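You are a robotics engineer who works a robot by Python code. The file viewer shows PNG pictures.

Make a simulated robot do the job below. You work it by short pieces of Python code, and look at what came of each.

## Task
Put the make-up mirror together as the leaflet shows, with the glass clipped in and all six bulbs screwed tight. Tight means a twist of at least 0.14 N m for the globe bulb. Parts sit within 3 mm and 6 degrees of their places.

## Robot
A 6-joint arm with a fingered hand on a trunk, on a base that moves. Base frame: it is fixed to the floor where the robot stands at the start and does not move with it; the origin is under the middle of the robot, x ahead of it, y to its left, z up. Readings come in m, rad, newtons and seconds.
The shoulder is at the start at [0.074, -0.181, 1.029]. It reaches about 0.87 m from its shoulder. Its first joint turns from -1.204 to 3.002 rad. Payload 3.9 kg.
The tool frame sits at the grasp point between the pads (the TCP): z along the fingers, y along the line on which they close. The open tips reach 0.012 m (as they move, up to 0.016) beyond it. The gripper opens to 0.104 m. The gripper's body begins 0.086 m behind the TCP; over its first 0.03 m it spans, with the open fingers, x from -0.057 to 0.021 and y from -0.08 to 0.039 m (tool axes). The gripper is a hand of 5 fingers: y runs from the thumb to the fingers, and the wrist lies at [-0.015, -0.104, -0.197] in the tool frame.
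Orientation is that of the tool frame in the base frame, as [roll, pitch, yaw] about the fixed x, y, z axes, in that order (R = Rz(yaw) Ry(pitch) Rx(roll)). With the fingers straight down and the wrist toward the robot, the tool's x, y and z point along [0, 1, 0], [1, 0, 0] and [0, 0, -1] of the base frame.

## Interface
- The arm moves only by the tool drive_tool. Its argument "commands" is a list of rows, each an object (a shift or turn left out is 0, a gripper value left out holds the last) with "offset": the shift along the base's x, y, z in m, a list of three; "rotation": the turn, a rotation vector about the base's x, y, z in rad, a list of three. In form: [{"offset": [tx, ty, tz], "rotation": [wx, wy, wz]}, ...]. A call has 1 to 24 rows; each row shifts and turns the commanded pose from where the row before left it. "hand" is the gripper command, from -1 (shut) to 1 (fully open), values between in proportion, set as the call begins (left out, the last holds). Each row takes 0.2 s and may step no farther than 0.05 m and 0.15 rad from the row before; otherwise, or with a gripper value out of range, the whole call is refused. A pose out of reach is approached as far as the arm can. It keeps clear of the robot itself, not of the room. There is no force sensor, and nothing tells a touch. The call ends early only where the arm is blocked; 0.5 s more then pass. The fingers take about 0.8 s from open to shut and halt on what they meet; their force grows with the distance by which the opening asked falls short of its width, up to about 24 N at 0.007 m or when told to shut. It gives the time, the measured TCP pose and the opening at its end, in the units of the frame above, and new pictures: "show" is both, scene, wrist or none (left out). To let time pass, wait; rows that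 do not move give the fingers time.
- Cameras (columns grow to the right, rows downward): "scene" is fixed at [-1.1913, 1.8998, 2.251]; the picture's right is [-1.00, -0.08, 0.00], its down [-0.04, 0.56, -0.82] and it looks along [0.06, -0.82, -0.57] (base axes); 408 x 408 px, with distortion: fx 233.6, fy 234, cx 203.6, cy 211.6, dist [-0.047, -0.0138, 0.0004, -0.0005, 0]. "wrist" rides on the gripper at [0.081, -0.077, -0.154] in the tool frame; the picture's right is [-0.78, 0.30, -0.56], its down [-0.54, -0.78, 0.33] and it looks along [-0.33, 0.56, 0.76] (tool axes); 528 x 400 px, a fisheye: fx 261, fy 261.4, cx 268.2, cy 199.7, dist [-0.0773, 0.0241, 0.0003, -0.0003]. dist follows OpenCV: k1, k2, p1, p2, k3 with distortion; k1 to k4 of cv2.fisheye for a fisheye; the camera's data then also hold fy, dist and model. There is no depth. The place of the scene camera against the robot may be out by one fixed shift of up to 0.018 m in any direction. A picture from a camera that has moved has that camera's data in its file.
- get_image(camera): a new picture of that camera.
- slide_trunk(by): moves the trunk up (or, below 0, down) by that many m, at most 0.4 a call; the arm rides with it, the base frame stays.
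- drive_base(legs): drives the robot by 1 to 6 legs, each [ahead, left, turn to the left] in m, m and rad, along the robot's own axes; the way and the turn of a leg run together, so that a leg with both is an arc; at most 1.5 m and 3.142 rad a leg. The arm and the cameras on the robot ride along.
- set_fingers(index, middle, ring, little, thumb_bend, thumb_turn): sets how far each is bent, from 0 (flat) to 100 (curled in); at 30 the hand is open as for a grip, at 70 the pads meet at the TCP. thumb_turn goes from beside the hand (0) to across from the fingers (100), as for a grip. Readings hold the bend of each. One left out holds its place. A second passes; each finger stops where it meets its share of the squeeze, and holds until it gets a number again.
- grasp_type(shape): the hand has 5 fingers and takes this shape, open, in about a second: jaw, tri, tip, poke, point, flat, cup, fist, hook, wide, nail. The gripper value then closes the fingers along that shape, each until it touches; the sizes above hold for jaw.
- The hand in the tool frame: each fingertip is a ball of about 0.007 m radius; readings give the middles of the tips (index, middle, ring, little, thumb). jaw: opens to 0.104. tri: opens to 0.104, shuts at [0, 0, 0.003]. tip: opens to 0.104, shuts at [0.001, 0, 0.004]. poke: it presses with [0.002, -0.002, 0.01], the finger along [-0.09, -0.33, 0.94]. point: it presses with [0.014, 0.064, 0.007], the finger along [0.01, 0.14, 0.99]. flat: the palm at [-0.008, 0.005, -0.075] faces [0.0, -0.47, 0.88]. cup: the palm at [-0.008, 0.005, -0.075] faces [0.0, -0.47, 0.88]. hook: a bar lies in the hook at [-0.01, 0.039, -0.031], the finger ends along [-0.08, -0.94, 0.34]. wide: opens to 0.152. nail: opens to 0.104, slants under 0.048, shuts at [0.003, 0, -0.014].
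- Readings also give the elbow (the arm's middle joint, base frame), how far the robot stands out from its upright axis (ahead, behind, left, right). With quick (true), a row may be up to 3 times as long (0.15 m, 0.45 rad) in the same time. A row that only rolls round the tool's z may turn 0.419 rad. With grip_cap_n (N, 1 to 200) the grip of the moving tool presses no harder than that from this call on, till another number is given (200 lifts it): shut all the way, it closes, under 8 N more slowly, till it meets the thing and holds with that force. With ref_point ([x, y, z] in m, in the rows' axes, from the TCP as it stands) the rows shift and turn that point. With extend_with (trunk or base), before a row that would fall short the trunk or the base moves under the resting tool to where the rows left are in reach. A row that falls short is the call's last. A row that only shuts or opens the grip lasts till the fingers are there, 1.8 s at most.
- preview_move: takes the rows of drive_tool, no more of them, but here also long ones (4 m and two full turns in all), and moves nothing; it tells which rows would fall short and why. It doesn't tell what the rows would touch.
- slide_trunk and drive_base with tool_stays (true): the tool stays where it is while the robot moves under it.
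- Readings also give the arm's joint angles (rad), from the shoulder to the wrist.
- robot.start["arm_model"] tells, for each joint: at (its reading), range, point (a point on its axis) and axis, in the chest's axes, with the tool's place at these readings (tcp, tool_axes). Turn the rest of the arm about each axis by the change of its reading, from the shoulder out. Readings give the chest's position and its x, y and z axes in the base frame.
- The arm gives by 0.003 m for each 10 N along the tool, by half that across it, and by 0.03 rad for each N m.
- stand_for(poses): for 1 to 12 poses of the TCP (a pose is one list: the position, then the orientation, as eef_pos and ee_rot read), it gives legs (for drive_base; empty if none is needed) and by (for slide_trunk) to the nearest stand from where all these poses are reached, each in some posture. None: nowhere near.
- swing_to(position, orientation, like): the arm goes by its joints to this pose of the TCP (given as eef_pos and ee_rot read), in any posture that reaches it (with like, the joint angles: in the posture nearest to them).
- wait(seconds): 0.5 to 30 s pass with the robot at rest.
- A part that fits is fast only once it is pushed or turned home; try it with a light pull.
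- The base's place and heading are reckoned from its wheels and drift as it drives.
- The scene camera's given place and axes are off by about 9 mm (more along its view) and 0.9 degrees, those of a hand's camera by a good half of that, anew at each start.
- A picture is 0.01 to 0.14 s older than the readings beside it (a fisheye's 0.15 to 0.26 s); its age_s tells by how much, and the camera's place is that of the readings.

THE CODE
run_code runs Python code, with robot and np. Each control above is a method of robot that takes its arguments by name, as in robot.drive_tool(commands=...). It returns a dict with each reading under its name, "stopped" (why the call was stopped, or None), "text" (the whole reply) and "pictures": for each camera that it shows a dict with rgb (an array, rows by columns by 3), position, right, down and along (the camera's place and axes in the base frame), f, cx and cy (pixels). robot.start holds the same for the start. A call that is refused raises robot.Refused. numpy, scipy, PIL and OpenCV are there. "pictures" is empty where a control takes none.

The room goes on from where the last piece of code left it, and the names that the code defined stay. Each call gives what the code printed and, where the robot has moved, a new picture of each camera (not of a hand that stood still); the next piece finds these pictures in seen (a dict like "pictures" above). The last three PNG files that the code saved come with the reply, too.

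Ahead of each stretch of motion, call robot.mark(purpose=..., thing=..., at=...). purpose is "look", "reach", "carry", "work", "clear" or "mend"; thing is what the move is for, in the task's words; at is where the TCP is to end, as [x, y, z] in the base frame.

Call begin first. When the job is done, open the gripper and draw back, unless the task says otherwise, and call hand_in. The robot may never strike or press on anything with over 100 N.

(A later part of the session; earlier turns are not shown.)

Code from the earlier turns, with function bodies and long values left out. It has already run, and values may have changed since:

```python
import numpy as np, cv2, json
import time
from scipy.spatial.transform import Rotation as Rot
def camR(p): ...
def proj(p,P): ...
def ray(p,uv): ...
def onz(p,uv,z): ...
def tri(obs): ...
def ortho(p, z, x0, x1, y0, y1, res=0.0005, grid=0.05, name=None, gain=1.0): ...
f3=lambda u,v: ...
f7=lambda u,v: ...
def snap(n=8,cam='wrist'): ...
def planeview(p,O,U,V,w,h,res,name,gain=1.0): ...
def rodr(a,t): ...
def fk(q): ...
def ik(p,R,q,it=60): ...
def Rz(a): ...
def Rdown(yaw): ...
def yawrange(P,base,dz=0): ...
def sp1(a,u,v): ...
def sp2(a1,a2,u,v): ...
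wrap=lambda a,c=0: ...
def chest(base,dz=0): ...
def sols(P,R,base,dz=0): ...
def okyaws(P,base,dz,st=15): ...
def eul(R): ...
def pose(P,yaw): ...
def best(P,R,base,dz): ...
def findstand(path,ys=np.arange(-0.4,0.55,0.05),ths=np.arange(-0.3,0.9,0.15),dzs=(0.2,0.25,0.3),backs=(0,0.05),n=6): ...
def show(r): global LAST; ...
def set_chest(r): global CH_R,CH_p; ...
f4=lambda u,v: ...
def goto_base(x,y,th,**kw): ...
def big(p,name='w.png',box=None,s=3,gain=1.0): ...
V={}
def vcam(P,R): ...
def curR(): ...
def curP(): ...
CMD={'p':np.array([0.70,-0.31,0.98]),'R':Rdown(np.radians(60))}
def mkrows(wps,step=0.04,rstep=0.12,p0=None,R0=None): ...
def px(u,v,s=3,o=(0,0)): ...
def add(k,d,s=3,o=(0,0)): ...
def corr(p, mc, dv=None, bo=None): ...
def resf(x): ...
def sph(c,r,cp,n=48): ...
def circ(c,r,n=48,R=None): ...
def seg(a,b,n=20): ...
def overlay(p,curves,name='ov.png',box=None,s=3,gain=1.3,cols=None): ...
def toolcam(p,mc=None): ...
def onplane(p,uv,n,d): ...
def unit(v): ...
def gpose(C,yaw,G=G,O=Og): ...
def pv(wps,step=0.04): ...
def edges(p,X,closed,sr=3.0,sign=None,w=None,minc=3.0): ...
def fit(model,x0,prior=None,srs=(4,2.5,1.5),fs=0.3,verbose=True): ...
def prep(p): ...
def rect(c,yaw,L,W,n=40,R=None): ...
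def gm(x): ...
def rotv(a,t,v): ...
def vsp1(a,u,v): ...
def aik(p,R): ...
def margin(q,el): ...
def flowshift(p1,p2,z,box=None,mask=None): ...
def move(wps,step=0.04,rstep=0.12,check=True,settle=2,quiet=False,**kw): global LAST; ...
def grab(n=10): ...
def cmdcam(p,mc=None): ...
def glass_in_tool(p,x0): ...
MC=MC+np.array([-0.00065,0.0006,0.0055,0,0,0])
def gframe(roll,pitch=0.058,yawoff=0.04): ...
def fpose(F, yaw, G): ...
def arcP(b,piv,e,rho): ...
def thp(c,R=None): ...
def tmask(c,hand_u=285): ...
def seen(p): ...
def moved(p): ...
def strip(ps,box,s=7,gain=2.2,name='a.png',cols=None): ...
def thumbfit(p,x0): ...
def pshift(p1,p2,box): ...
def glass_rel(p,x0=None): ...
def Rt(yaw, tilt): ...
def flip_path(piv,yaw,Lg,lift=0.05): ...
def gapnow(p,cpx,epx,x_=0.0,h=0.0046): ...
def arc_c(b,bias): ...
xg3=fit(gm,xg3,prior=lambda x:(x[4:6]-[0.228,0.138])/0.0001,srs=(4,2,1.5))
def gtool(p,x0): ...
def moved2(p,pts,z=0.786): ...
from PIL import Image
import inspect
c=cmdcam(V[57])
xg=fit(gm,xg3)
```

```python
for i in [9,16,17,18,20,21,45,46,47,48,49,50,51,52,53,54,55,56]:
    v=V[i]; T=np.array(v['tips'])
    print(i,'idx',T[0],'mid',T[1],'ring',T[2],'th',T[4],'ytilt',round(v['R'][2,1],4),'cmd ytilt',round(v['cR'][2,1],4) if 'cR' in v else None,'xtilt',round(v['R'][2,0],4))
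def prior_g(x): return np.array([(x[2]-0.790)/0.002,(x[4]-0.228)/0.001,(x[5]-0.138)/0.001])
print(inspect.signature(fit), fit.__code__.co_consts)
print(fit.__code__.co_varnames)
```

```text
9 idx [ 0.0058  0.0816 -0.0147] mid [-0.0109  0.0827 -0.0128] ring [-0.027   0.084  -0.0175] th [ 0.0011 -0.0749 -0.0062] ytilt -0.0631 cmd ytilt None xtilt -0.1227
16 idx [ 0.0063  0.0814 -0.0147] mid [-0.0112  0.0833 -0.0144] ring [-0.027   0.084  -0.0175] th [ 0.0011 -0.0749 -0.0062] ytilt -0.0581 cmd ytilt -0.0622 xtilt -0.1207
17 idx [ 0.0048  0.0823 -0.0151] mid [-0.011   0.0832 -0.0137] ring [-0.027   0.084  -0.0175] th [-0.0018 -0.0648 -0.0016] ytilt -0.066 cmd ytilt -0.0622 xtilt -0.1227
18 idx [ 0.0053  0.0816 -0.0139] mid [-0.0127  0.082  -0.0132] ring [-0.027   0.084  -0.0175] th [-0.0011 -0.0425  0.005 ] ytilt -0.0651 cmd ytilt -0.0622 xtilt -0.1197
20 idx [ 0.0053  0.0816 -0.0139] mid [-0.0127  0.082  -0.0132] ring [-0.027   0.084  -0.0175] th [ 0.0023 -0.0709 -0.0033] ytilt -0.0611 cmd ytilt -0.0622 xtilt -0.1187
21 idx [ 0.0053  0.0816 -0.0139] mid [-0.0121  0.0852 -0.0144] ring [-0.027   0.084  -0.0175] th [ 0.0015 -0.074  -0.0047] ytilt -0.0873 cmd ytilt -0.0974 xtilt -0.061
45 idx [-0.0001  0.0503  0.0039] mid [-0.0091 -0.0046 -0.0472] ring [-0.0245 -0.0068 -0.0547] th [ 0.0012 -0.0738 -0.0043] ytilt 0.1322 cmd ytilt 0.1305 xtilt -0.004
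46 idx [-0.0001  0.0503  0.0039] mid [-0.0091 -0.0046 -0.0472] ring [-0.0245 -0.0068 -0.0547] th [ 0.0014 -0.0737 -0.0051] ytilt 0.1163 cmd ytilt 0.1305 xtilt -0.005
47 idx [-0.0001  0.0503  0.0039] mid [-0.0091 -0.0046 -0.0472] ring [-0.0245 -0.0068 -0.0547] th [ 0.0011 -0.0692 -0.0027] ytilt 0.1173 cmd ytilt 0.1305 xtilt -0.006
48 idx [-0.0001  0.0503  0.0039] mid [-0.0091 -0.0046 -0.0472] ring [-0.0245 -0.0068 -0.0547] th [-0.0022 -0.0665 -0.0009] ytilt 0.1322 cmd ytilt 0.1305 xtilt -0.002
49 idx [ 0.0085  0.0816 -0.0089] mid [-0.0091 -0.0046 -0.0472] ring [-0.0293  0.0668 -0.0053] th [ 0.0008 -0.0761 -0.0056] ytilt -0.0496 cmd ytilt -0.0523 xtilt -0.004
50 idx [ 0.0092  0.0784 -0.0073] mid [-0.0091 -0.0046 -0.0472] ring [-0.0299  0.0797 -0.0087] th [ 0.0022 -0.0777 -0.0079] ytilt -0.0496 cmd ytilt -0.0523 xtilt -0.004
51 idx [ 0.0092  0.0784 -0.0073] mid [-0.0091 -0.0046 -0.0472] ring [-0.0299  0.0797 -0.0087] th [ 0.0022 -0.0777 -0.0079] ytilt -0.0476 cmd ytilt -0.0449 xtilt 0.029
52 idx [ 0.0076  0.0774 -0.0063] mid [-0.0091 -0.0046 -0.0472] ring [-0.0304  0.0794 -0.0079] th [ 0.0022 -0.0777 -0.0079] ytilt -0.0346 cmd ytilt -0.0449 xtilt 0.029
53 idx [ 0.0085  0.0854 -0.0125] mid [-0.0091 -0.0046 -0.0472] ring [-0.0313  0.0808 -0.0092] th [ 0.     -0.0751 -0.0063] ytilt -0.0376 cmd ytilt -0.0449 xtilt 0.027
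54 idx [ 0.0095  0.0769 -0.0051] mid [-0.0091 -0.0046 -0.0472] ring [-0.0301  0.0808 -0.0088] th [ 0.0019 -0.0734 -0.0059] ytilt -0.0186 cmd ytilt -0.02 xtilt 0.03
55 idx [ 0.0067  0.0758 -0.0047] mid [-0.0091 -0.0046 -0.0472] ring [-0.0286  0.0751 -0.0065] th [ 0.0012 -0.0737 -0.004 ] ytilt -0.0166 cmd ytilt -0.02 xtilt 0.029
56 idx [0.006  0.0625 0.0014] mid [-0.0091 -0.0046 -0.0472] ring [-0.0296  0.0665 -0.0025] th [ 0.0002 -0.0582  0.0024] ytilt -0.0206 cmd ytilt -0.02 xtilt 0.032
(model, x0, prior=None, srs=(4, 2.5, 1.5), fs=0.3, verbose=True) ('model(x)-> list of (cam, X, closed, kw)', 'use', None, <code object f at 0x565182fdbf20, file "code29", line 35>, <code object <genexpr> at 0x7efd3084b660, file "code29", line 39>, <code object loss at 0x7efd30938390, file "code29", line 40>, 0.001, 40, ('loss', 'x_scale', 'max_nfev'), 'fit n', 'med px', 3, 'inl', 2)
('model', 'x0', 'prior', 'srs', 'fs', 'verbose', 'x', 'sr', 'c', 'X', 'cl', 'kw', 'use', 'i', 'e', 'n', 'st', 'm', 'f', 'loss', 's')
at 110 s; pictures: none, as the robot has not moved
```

```python
def tipsW():
    T=np.array(LAST['fingertips']); return curP()+T@curR().T
def rep(tag=''):
    T=np.array(LAST['fingertips']); W=tipsW()
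    print(tag,'t',LAST['time'],'tcp',curP(),'cmd',np.round(CMD['p'],4),'ytilt %.4f/%.4f'%(curR()[2,1],CMD['R'][2,1]),'bend',LAST['bend'])
    print('   tool idx',T[0],'mid',T[1],'ring',T[2],'th',T[4])
    print('   world idx',W[0],'mid',W[1],'ring',W[2],'th',W[4],'d',round(np.linalg.norm(T[0]-T[4]),4))
def Rtilt(yaw_deg,ytilt,xtilt):
    R=Rdown(np.radians(yaw_deg)); X,Y=R[:,0],R[:,1]
    y=Y*np.sqrt(1-ytilt**2)+np.array([0,0,ytilt]); x=X+np.array([0,0,xtilt]); x=unit(x-y*(x@y)); return np.stack([x,y,np.cross(x,y)],1)
R1=Rtilt(79.4,-0.008,0.033)
P1=np.array([0.694,0.229,0.7822])
robot.mark(purpose='mend',thing='glass',at=P1.tolist())
r=robot.set_fingers(index=16,ring=15,thumb_bend=4,thumb_turn=100); LAST=r; rep('open')
move([(P1+[0,0,0.005],R1)],step=0.01,quiet=True); rep('above')
V[58]=grab()
c=cmdcam(V[58]); W=tipsW()
overlay(c,[sph(W[0],0.0063,c['position']),sph(W[4],0.0076,c['position'])],'ov.png',box=(180,120,380,380),s=5,gain=1.8)
```

```text
open t 111.5 tcp [0.6942 0.229  0.7981] cmd [0.6935 0.2318 0.7982] ytilt -0.0206/-0.0200 bend [16.0, 93.0, 15.0, 96.0, 6.0, 95.0]
   tool idx [ 0.0075  0.0786 -0.0083] mid [-0.0091 -0.0046 -0.0472] ring [-0.0298  0.0801 -0.0096] th [ 0.0022 -0.0771 -0.0065]
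   world idx [0.7027 0.3076 0.805 ] mid [0.7039 0.2233 0.8451] ring [0.7396 0.3017 0.8051] th [0.677  0.154  0.8063] d 0.1558
above t 112.4 tcp [0.6947 0.2276 0.7871] cmd [0.694  0.229  0.7872] ytilt -0.0126/-0.0080 bend [16.0, 93.0, 15.0, 96.0, 6.0, 95.0]
   tool idx [ 0.008   0.0764 -0.0073] mid [-0.0091 -0.0046 -0.0472] ring [-0.0298  0.0801 -0.0096] th [ 0.0022 -0.0771 -0.0065]
   world idx [0.7016 0.3042 0.7937] mid [0.7044 0.2216 0.834 ] ring [0.7395 0.3006 0.7947] th [0.6781 0.1524 0.7946] d 0.1536
at 112 s; pictures: scene, wrist, ov.png
```

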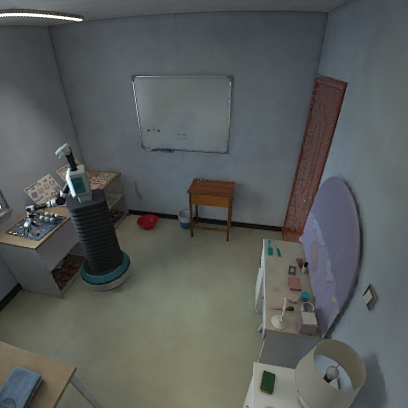

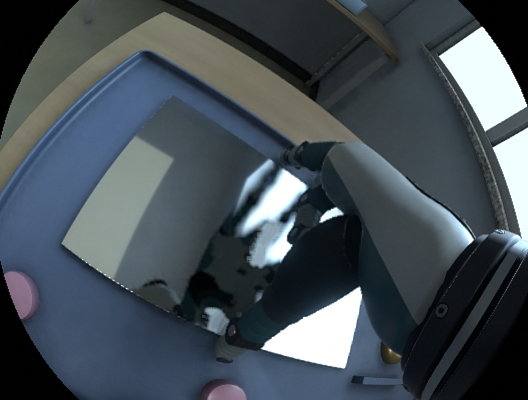

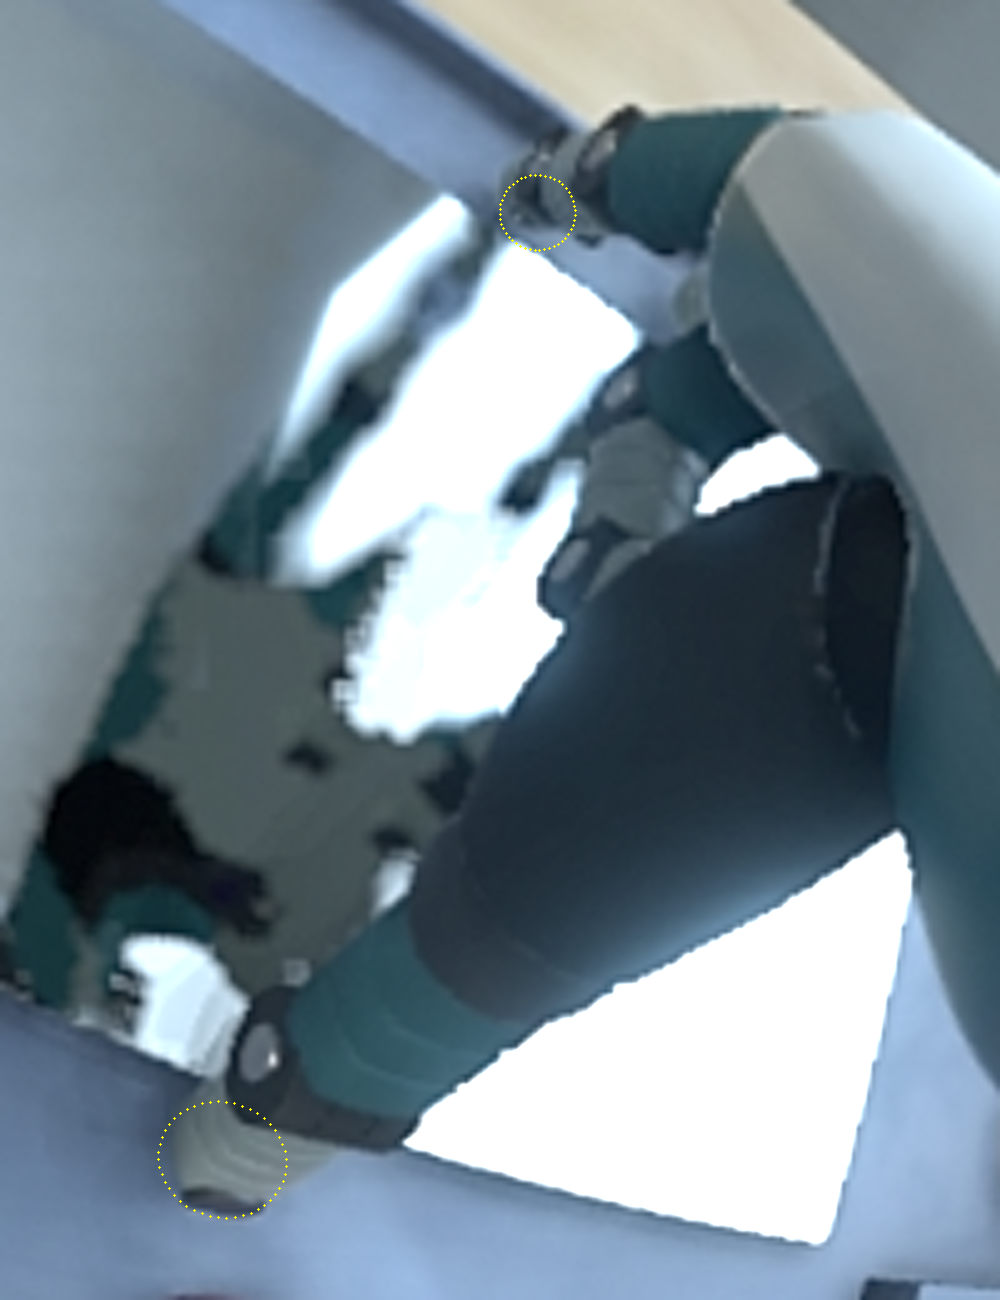

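```python
P1=np.array([0.6944,0.2312,0.7822])
move([(P1+[0,0,0.004],R1),(P1,R1)],step=0.01,quiet=True,settle=1); rep('down')
V[59]=grab()
r=robot.set_fingers(index=60,ring=60,thumb_bend=60,thumb_turn=100); LAST=r; rep('closed'); print(r['text'].split('\n')[0:2], r['stopped'])
V[60]=grab()
strip([V[59],V[60]],(180,120,380,380),s=4,gain=1.8,name='a.png')
```

```text
down t 113.5 tcp [0.6961 0.2295 0.7827] cmd [0.6944 0.2312 0.7822] ytilt -0.0136/-0.0080 bend [14.0, 93.0, 15.0, 96.0, 3.0, 95.0]
   tool idx [ 0.0085  0.0784 -0.0076] mid [-0.0091 -0.0046 -0.0472] ring [-0.0298  0.0801 -0.0096] th [ 0.0019 -0.0778 -0.0072]
   world idx [0.7028 0.3081 0.7895] mid [0.7059 0.2236 0.8296] ring [0.7408 0.3026 0.7902] th [0.6798 0.1535 0.791 ] d 0.1563
closed t 114.8 tcp [0.6967 0.2338 0.7859] cmd [0.6944 0.2312 0.7822] ytilt -0.0036/-0.0080 bend [22.0, 93.0, 21.0, 96.0, 7.0, 96.0]
   tool idx [ 0.0066  0.07   -0.002 ] mid [-0.0091 -0.0046 -0.0472] ring [-0.0296  0.0716 -0.0042] th [ 0.001  -0.0769 -0.006 ]
   world idx [0.7035 0.3038 0.7879] mid [0.7062 0.2274 0.8328] ring [0.7394 0.2985 0.7889] th [0.6813 0.1585 0.7922] d 0.1471
['time: 114.8', 'eef_pos: [0.6967, 0.2338, 0.7859]'] None
at 115 s; pictures: scene, wrist, a.png
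```

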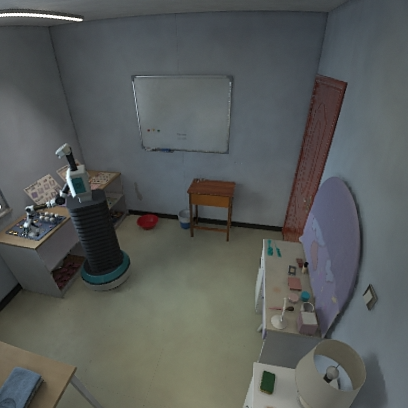

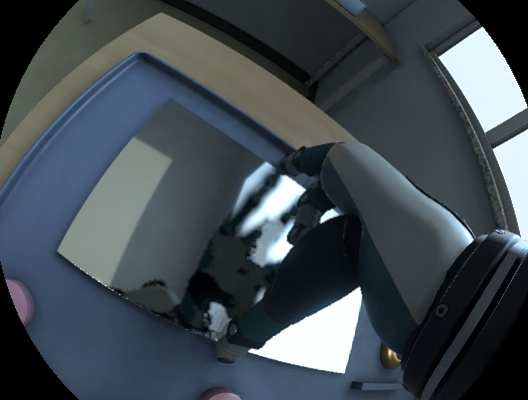

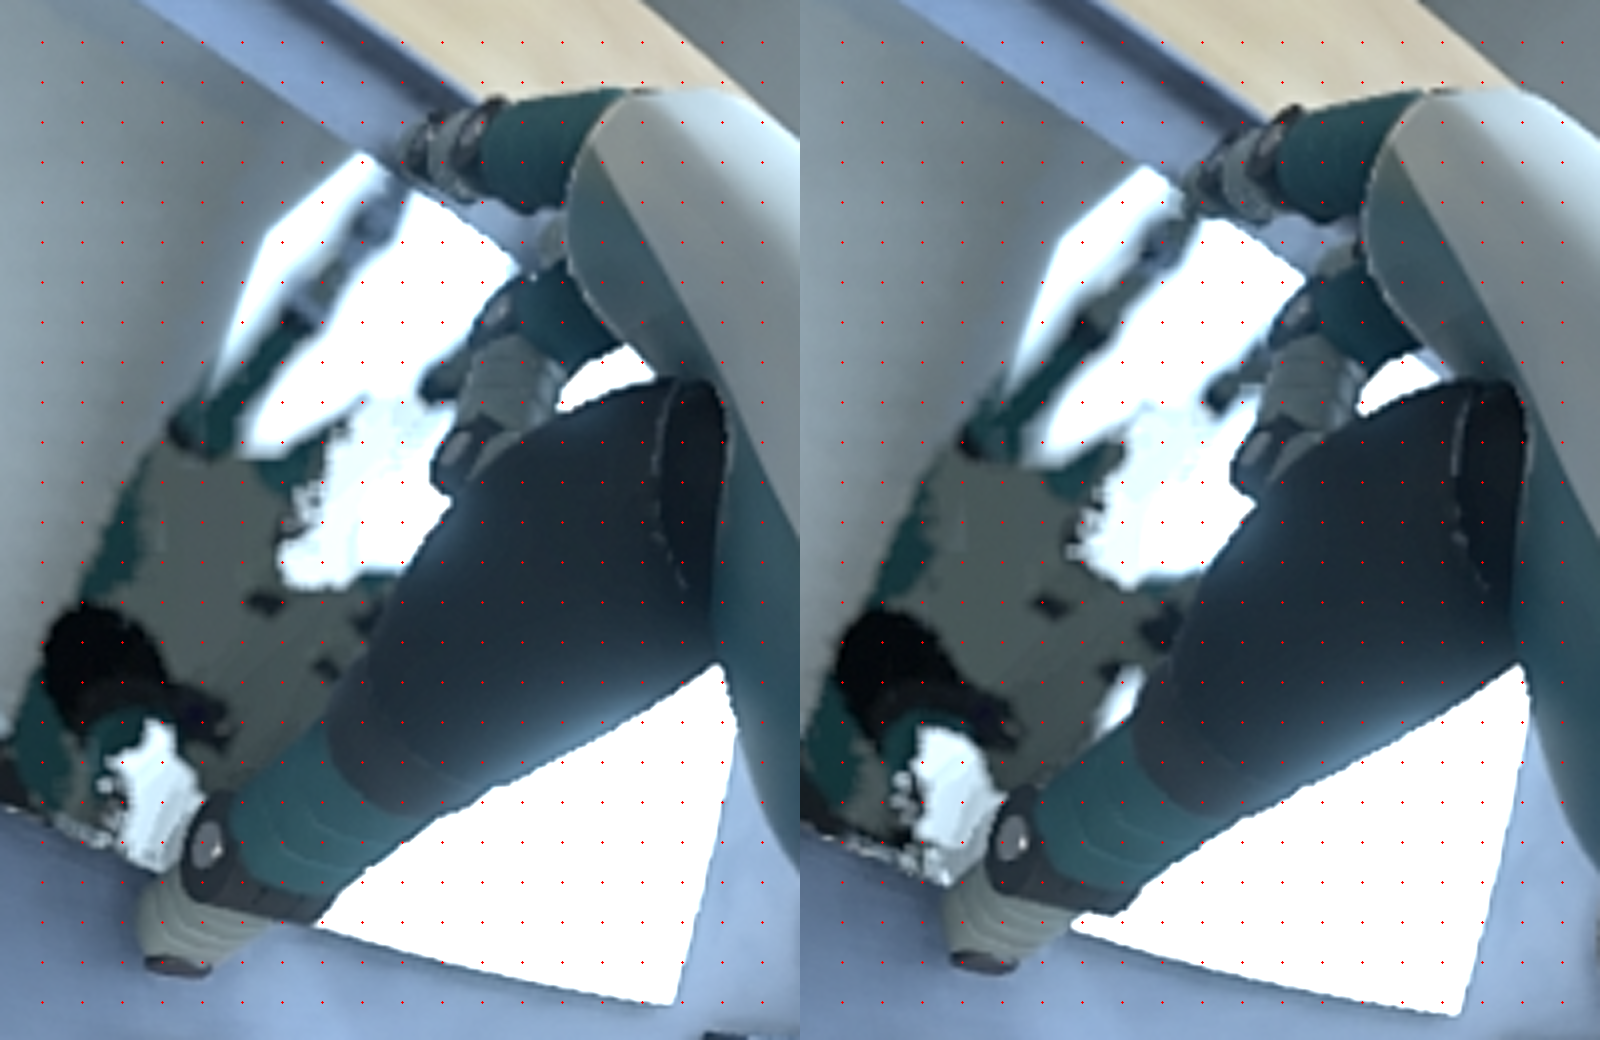

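```python
AX=np.array([np.cos(np.radians(-10.6)),np.sin(np.radians(-10.6)),0]); LY=np.array([-AX[1],AX[0],0])
THt=np.array([0.001,-0.0765,-0.006])
th0=P1+R1@THt
def hinge(a,d=(0,0,0)):
    R=Rot.from_rotvec(AX*a).as_matrix()@R1
    return (th0+np.array(d)-R@THt,R)
wps=[hinge(0.015,(0,0,-0.0015)),hinge(0.035,(0,0,-0.002)),hinge(0.065,(0,0,-0.002)),hinge(0.11,(0,0,-0.002))]
robot.mark(purpose='work',thing='glass',at=wps[-1][0].tolist())
move(wps,quiet=True,settle=1); rep('tipped')
V[61]=grab(4)
strip([V[60],V[61]],(40,60,400,400),s=2,gain=1.8,name='a.png')
```

```text
tipped t 116.0 tcp [0.6949 0.23   0.79  ] cmd [0.6944 0.2315 0.7886] ytilt 0.0944/0.1018 bend [29.0, 93.0, 25.0, 96.0, 3.0, 96.0]
   tool idx [0.0069 0.0619 0.0008] mid [-0.0091 -0.0046 -0.0472] ring [-0.029   0.0672 -0.0014] th [ 0.0012 -0.0762 -0.0062]
   world idx [0.6998 0.2919 0.7953] mid [0.7035 0.2192 0.8363] ring [0.7361 0.2901 0.7969] th [0.6794 0.1551 0.789 ] d 0.1384
at 116 s; pictures: scene, wrist, a.png
```

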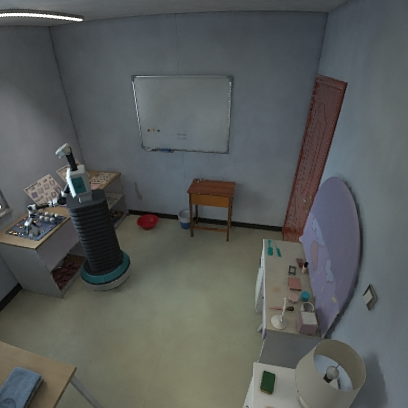

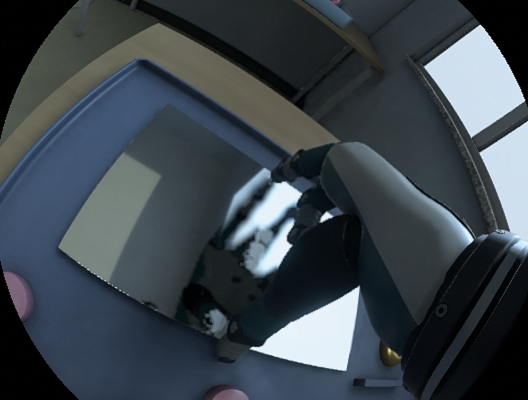

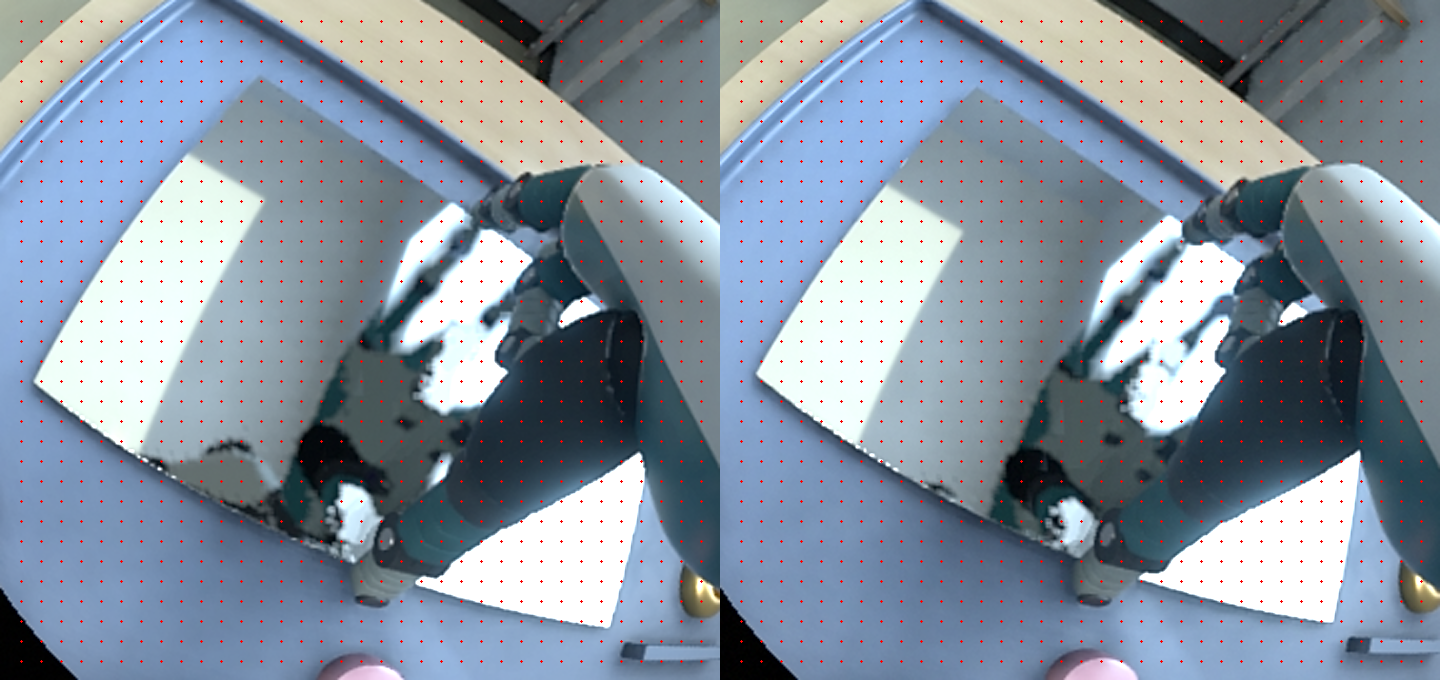

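```python
V[62]=grab()
for k in (58,60,62):
    c=corr(V[k],MC)
    ortho(c,0.791,0.50,0.84,0.11,0.38,res=0.0005,grid=0.02,name='o%d.png'%k,gain=1.5)
ims=[np.array(Image.open('o%d.png'%k)) for k in (58,60,62)]
Image.fromarray(np.hstack(ims)).save('o.png')
big(V[62],'a.png',box=(240,130,340,230),s=10,gain=2.0)
big(V[60],'b.png',box=(240,130,340,230),s=10,gain=2.0)
```

```text
at 116 s; pictures: o.png, a.png, b.png
```

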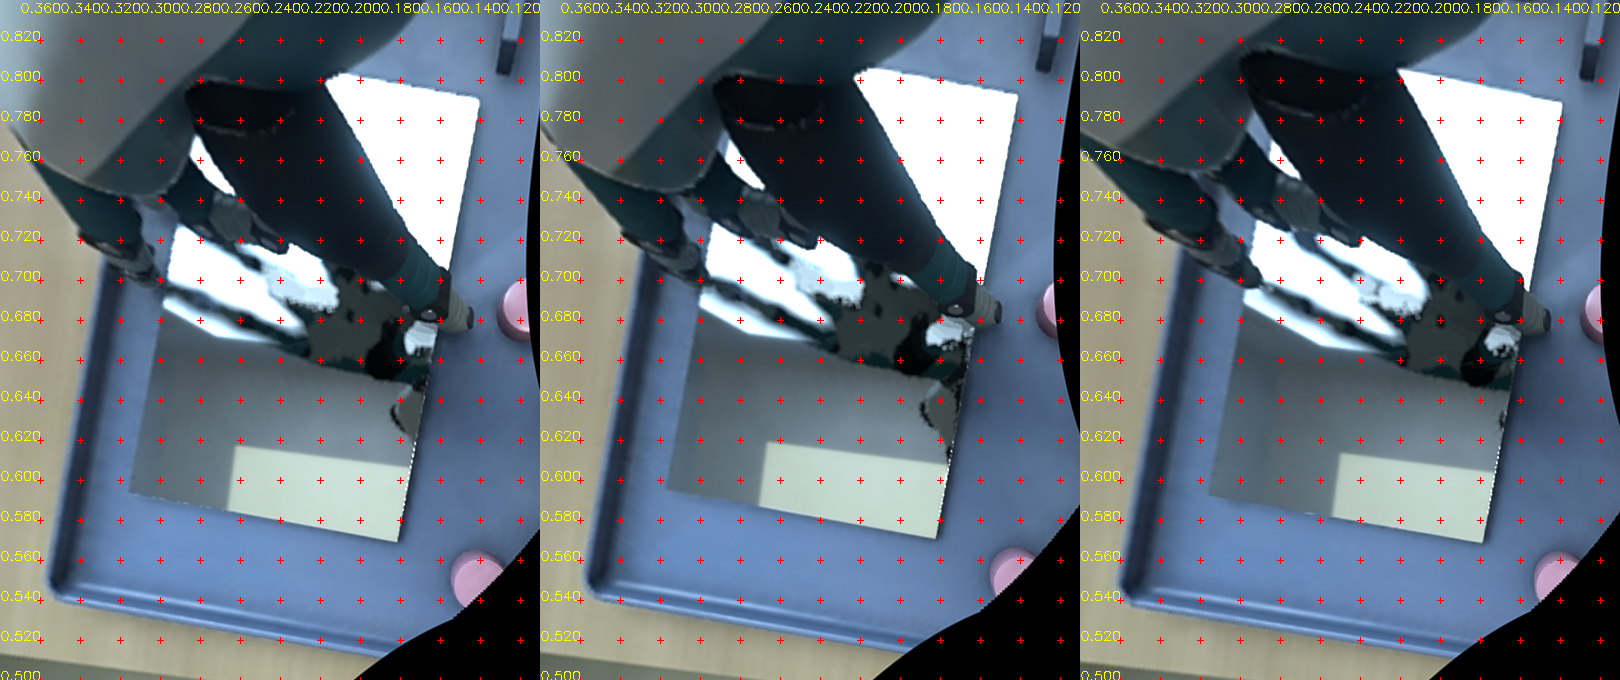

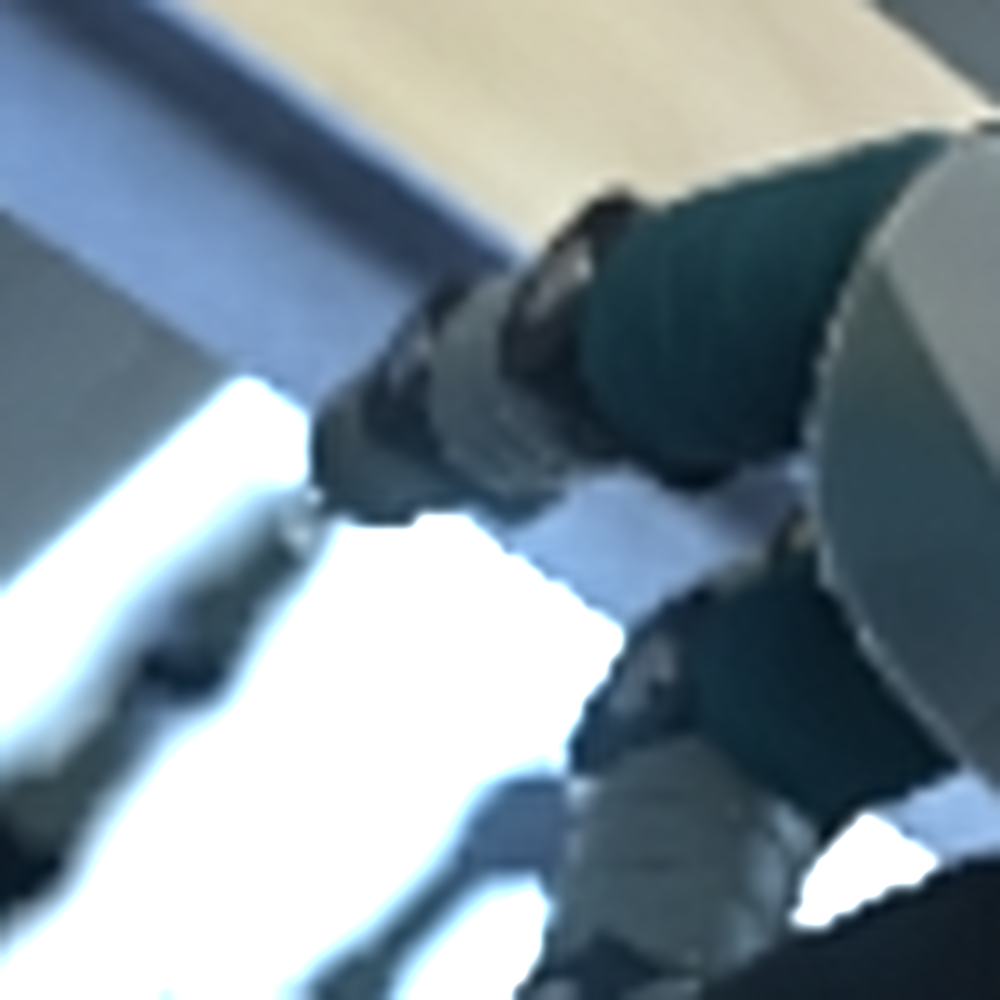

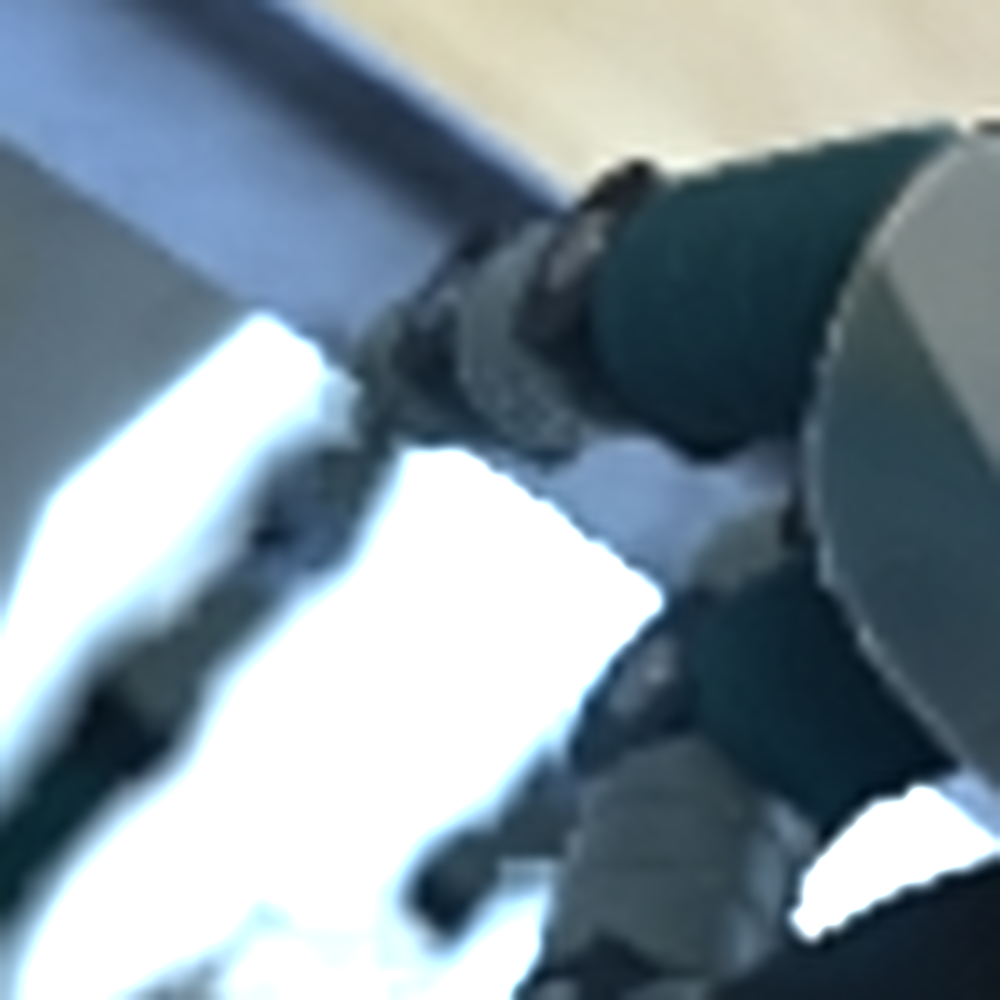

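```python
A_=np.array([0.549,0.140,0.792]); B_=np.array([0.683,0.117,0.792])
tiles=[]
for k in [3,4,8,22,36,41,42,45,48,58]:
    c=corr(V[k],MC)
    for nm,Q in (('A',A_),('B',B_)):
        u,v=proj(c,Q)[0]
        if 25<u<503 and 22<v<378:
            im=np.asarray(V[k]['rgb'],np.float32)
            u0,v0=int(u)-32,int(v)-32
            pad=np.pad(im,((40,40),(40,40),(0,0)))
            t=cv2.resize(pad[v0+40:v0+104,u0+40:u0+104],(320,320),interpolation=cv2.INTER_CUBIC)
            t=np.clip(t*1.5,0,255).astype(np.uint8).copy(); cv2.putText(t,'%d%s'%(k,nm),(5,20),0,0.7,(255,255,0),2); tiles.append(t)
while len(tiles)%5: tiles.append(np.zeros_like(tiles[0]))
Image.fromarray(np.vstack([np.hstack(tiles[i:i+5]) for i in range(0,len(tiles),5)])).save('a.png')
big(V[3],'b.png',s=3,gain=1.4)
```

```text
at 116 s; pictures: a.png, b.png
```

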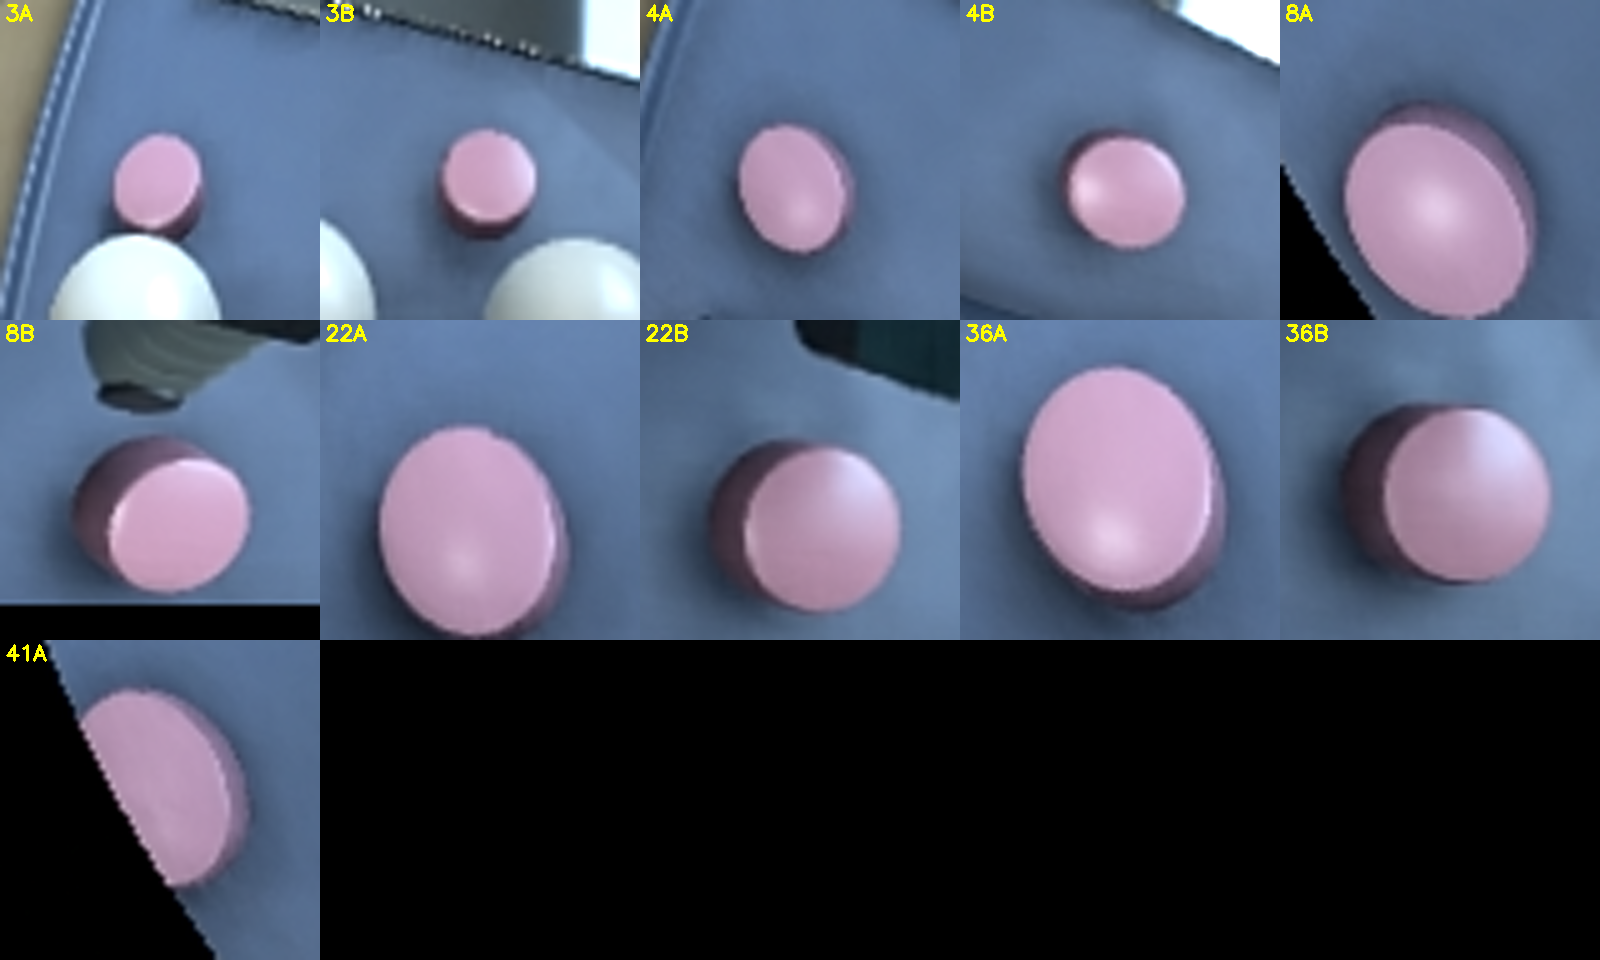

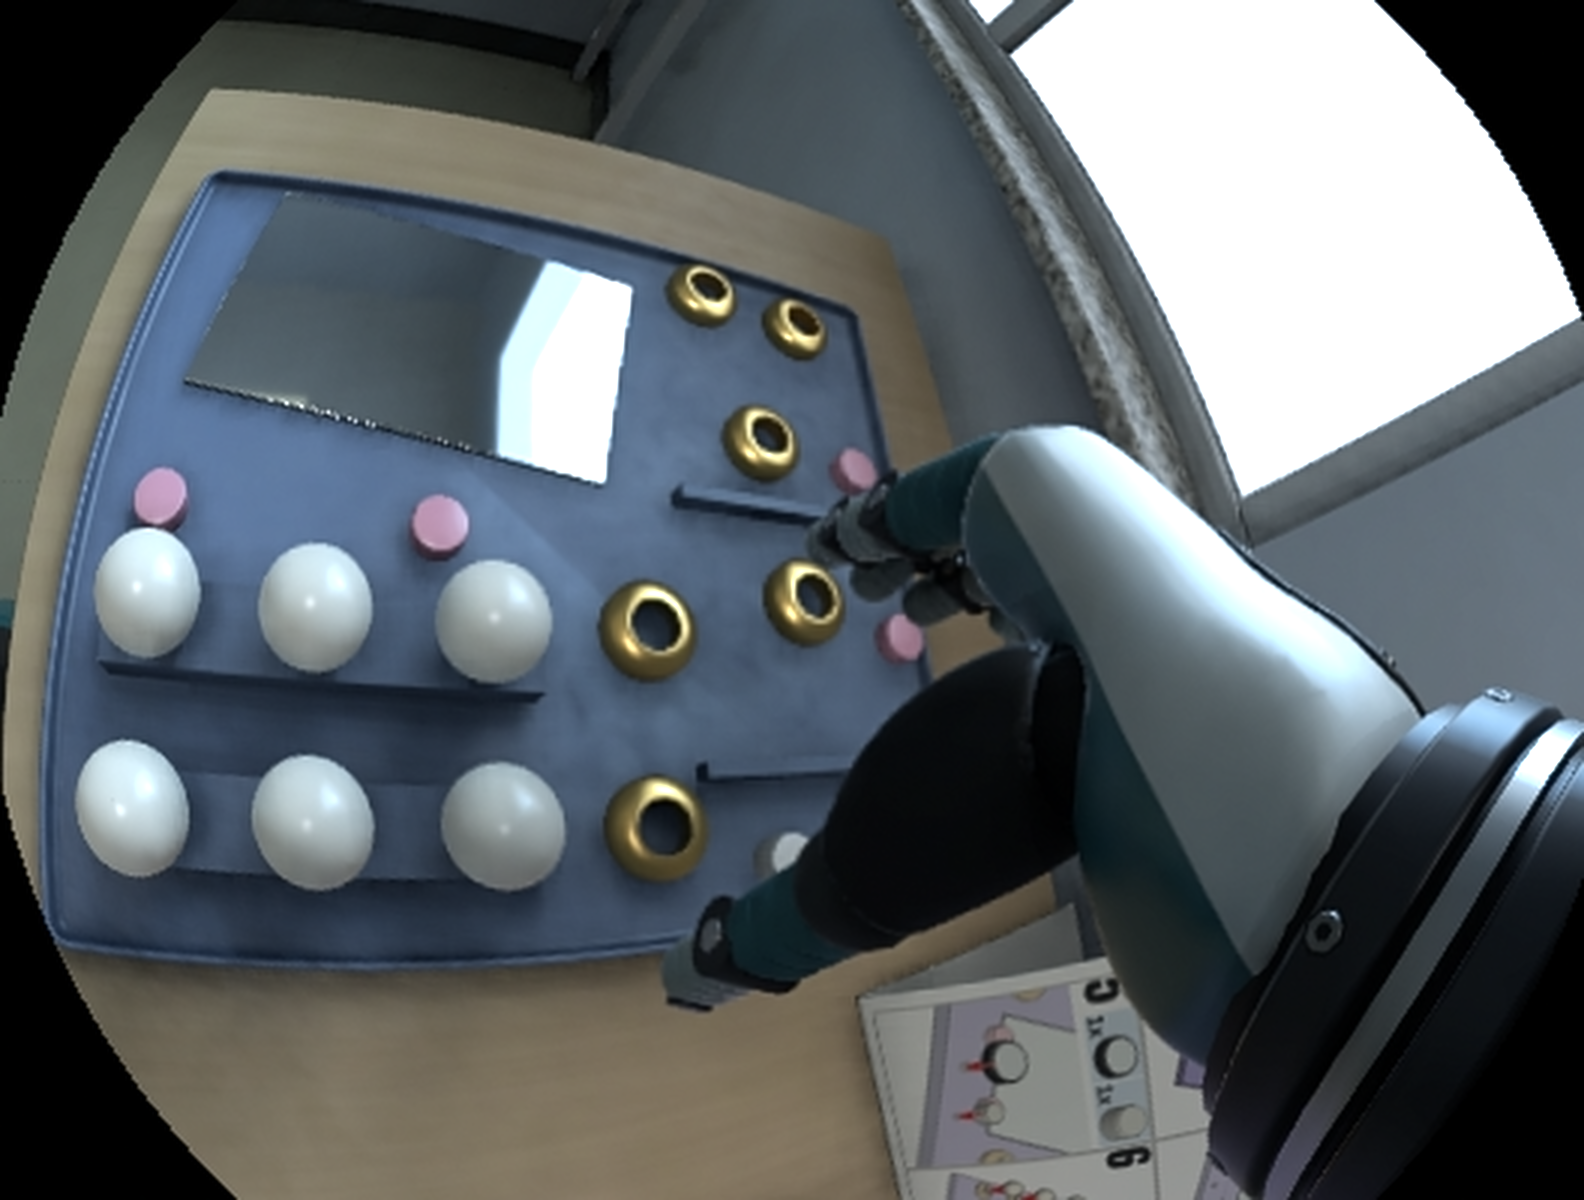

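```python
Bv=np.array(LAST['robot x, y, heading']); print(Bv)
def chk(P,R,base=None,dz=0):
    m,q,e=best(np.array(P,float),R,Bv if base is None else np.array(base),dz)
    return round(m,2),np.round(q,2) if q is not None else None
for nm,P,yaw in [('dragB',(0.699,0.194,0.797),80),('dragA',(0.565,0.217,0.797),80),('dragA2',(0.56,0.25,0.797),80),('pickA',(0.545,0.175,0.79),80),('pickA60',(0.545,0.175,0.79),60),('push0',(0.816,0.172,0.79),80),('push0b',(0.816,0.172,0.79),65),('push1',(0.755,0.183,0.79),80),('swing',(0.74,0.125,0.815),65),('grip',(0.65,0.206,0.79),65)]:
    try: print(nm,chk(P,Rdown(np.radians(yaw))))
    except Exception as e: print(nm,'none',e)
print([ (j['range']) for j in robot.start['arm_model']['joints']] if 'joints' in robot.start['arm_model'] else robot.start['arm_model'].keys())
# clip size from close views
def clipfit(ks,x0,mc=MC):
    cams=[cmdcam(V[k]) for k in ks]
    def model(x):
        out=[]
        for c in cams:
            top=circ(np.array([x[0],x[1],x[2]]),x[3],48); bot=circ(np.array([x[0],x[1],x[4]]),x[3],48)
            v=c['position'][:2]-x[:2]; vis=((bot[:,:2]-x[:2])@v)>0.3*x[3]*np.linalg.norm(v)
            out.append((c,top,True,{})); out.append((c,bot,True,dict(use=vis)))
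        return out
    return fit(model,x0)
print(clipfit([22,36,23,30],[0.680,0.110,0.796,0.0135,0.786]))
print(clipfit([22,36,23,30],[0.546,0.132,0.796,0.0135,0.786]))
```

```text
[0.1342 0.0639 0.517 ]
dragB (np.float64(0.27), array([ 0.5 ,  0.05,  0.  ,  1.13,  0.57, -1.23, -0.98]))
dragA (np.float64(-0.07), array([ 0.14, -0.18,  0.  ,  1.62,  0.32, -1.34, -0.9 ]))
dragA2 (np.float64(-0.13), array([ 0.18, -0.26,  0.  ,  1.54,  0.24, -1.3 , -0.9 ]))
pickA (np.float64(-0.04), array([ 0.02, -0.12,  0.  ,  1.74,  0.39, -1.35, -0.9 ]))
pickA60 (np.float64(-0.16), array([-0.05, -0.22,  0.  ,  1.78,  0.14, -1.18, -0.62]))
push0 (-1, None)
push0b (-1, None)
push1 (np.float64(0.17), array([ 0.75,  0.11,  0.  ,  0.67,  0.67, -1.09, -1.15]))
swing (np.float64(0.39), array([ 0.44,  0.19,  0.  ,  1.24,  0.59, -1.18, -0.74]))
grip (np.float64(0.08), array([ 0.29, -0.08,  0.  ,  1.39,  0.31, -1.15, -0.66]))
dict_keys(['at', 'range', 'point', 'axis', 'slides', 'tcp', 'tool_axes'])
fit n 210 med px 0.437 inl 0.58
[0.6798 0.1108 0.8005 0.0125 0.7844]
fit n 190 med px 0.162 inl 0.86
[0.5448 0.1343 0.785  0.014  0.785 ]
at 116 s; pictures: none, as the robot has not moved
```

```python
path=[((0.699,0.194,0.797),80),((0.565,0.217,0.797),80),((0.56,0.25,0.797),80),((0.545,0.175,0.79),80),((0.816,0.172,0.79),80),((0.755,0.183,0.79),80),((0.74,0.125,0.815),65),((0.65,0.206,0.79),65)]
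path=[(np.array(p),y) for p,y in path]
import time; t0=time.time()
findstand(path,ys=np.arange(0.0,0.45,0.07),ths=np.array([0.5,0.65,0.8,0.95,1.1]),dzs=(0,),backs=(0,),n=8); print(time.time()-t0)
print(robot.start['arm_model']['range'])
```

```text
(np.float64(0.33), array([0.145, 0.21 , 0.8  ]), 0)
(np.float64(0.28), array([0.128, 0.07 , 0.95 ]), 0)
(np.float64(0.26), array([0.137, 0.14 , 0.8  ]), 0)
(np.float64(0.25), array([0.12, 0.  , 1.1 ]), 0)
(np.float64(0.23), array([0.154, 0.28 , 0.65 ]), 0)
(np.float64(0.2), array([0.137, 0.14 , 0.95 ]), 0)
(np.float64(0.16), array([0.145, 0.21 , 0.65 ]), 0)
(np.float64(0.11), array([0.128, 0.07 , 1.1  ]), 0)
0.6400406360626221
[[-1.15192, 2.96706], [-0.40143, 2.56563], [0.0, 0.0], [0.03491, 2.51327], [-2.86234, 2.86234], [-2.00713, 2.00713], [-3.00197, 3.00197]]
at 116 s; pictures: none, as the robot has not moved
```

```python
Rd=Rtilt(79.4,0.10,0.0)
THd=np.array([0.0015,-0.0755,-0.006])
Pb=np.array([0.683,0.117,0.822])-Rd@THd
robot.mark(purpose='mend',thing='clip (as a prop for the glass)',at=Pb.tolist())
r=robot.set_fingers(index=24,ring=22,thumb_bend=7,thumb_turn=100); LAST=r
move([(CMD['p']+[0,-0.003,0.02],Rd),(Pb,Rd)],step=0.03,quiet=True,settle=0)
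r=robot.drive_base(legs=[[0,0,0.42]],tool_stays=True); LAST=r; B=np.array(r['robot x, y, heading']); set_chest(r)
print(r['stopped'],B,r['joint angles'])
CMD['p']=curP(); CMD['R']=curR(); rep()
V[63]=grab()
c=corr(V[63],MC)
ortho(c,0.791,0.48,0.88,0.0,0.38,res=0.0004,grid=0.02,name='o.png',gain=1.5)
```

```text
None [0.1342 0.0703 0.928 ] [-0.068, 0.67, 0.0, 1.663, 1.0, -0.895, -0.506]
 t 123.2 tcp [0.7002 0.1809 0.8232] cmd [0.7002 0.1809 0.8232] ytilt 0.0964/0.0964 bend [24.0, 93.0, 22.0, 96.0, 7.0, 95.0]
   tool idx [ 0.0066  0.0662 -0.0012] mid [-0.0091 -0.0046 -0.0472] ring [-0.029   0.0703 -0.0038] th [ 0.0043 -0.0774 -0.0063]
   world idx [0.7069 0.2467 0.8308] mid [0.7074 0.1701 0.8697] ring [0.7425 0.2433 0.8337] th [0.6805 0.1057 0.822 ] d 0.1437
at 123 s; pictures: scene, wrist, o.png
```

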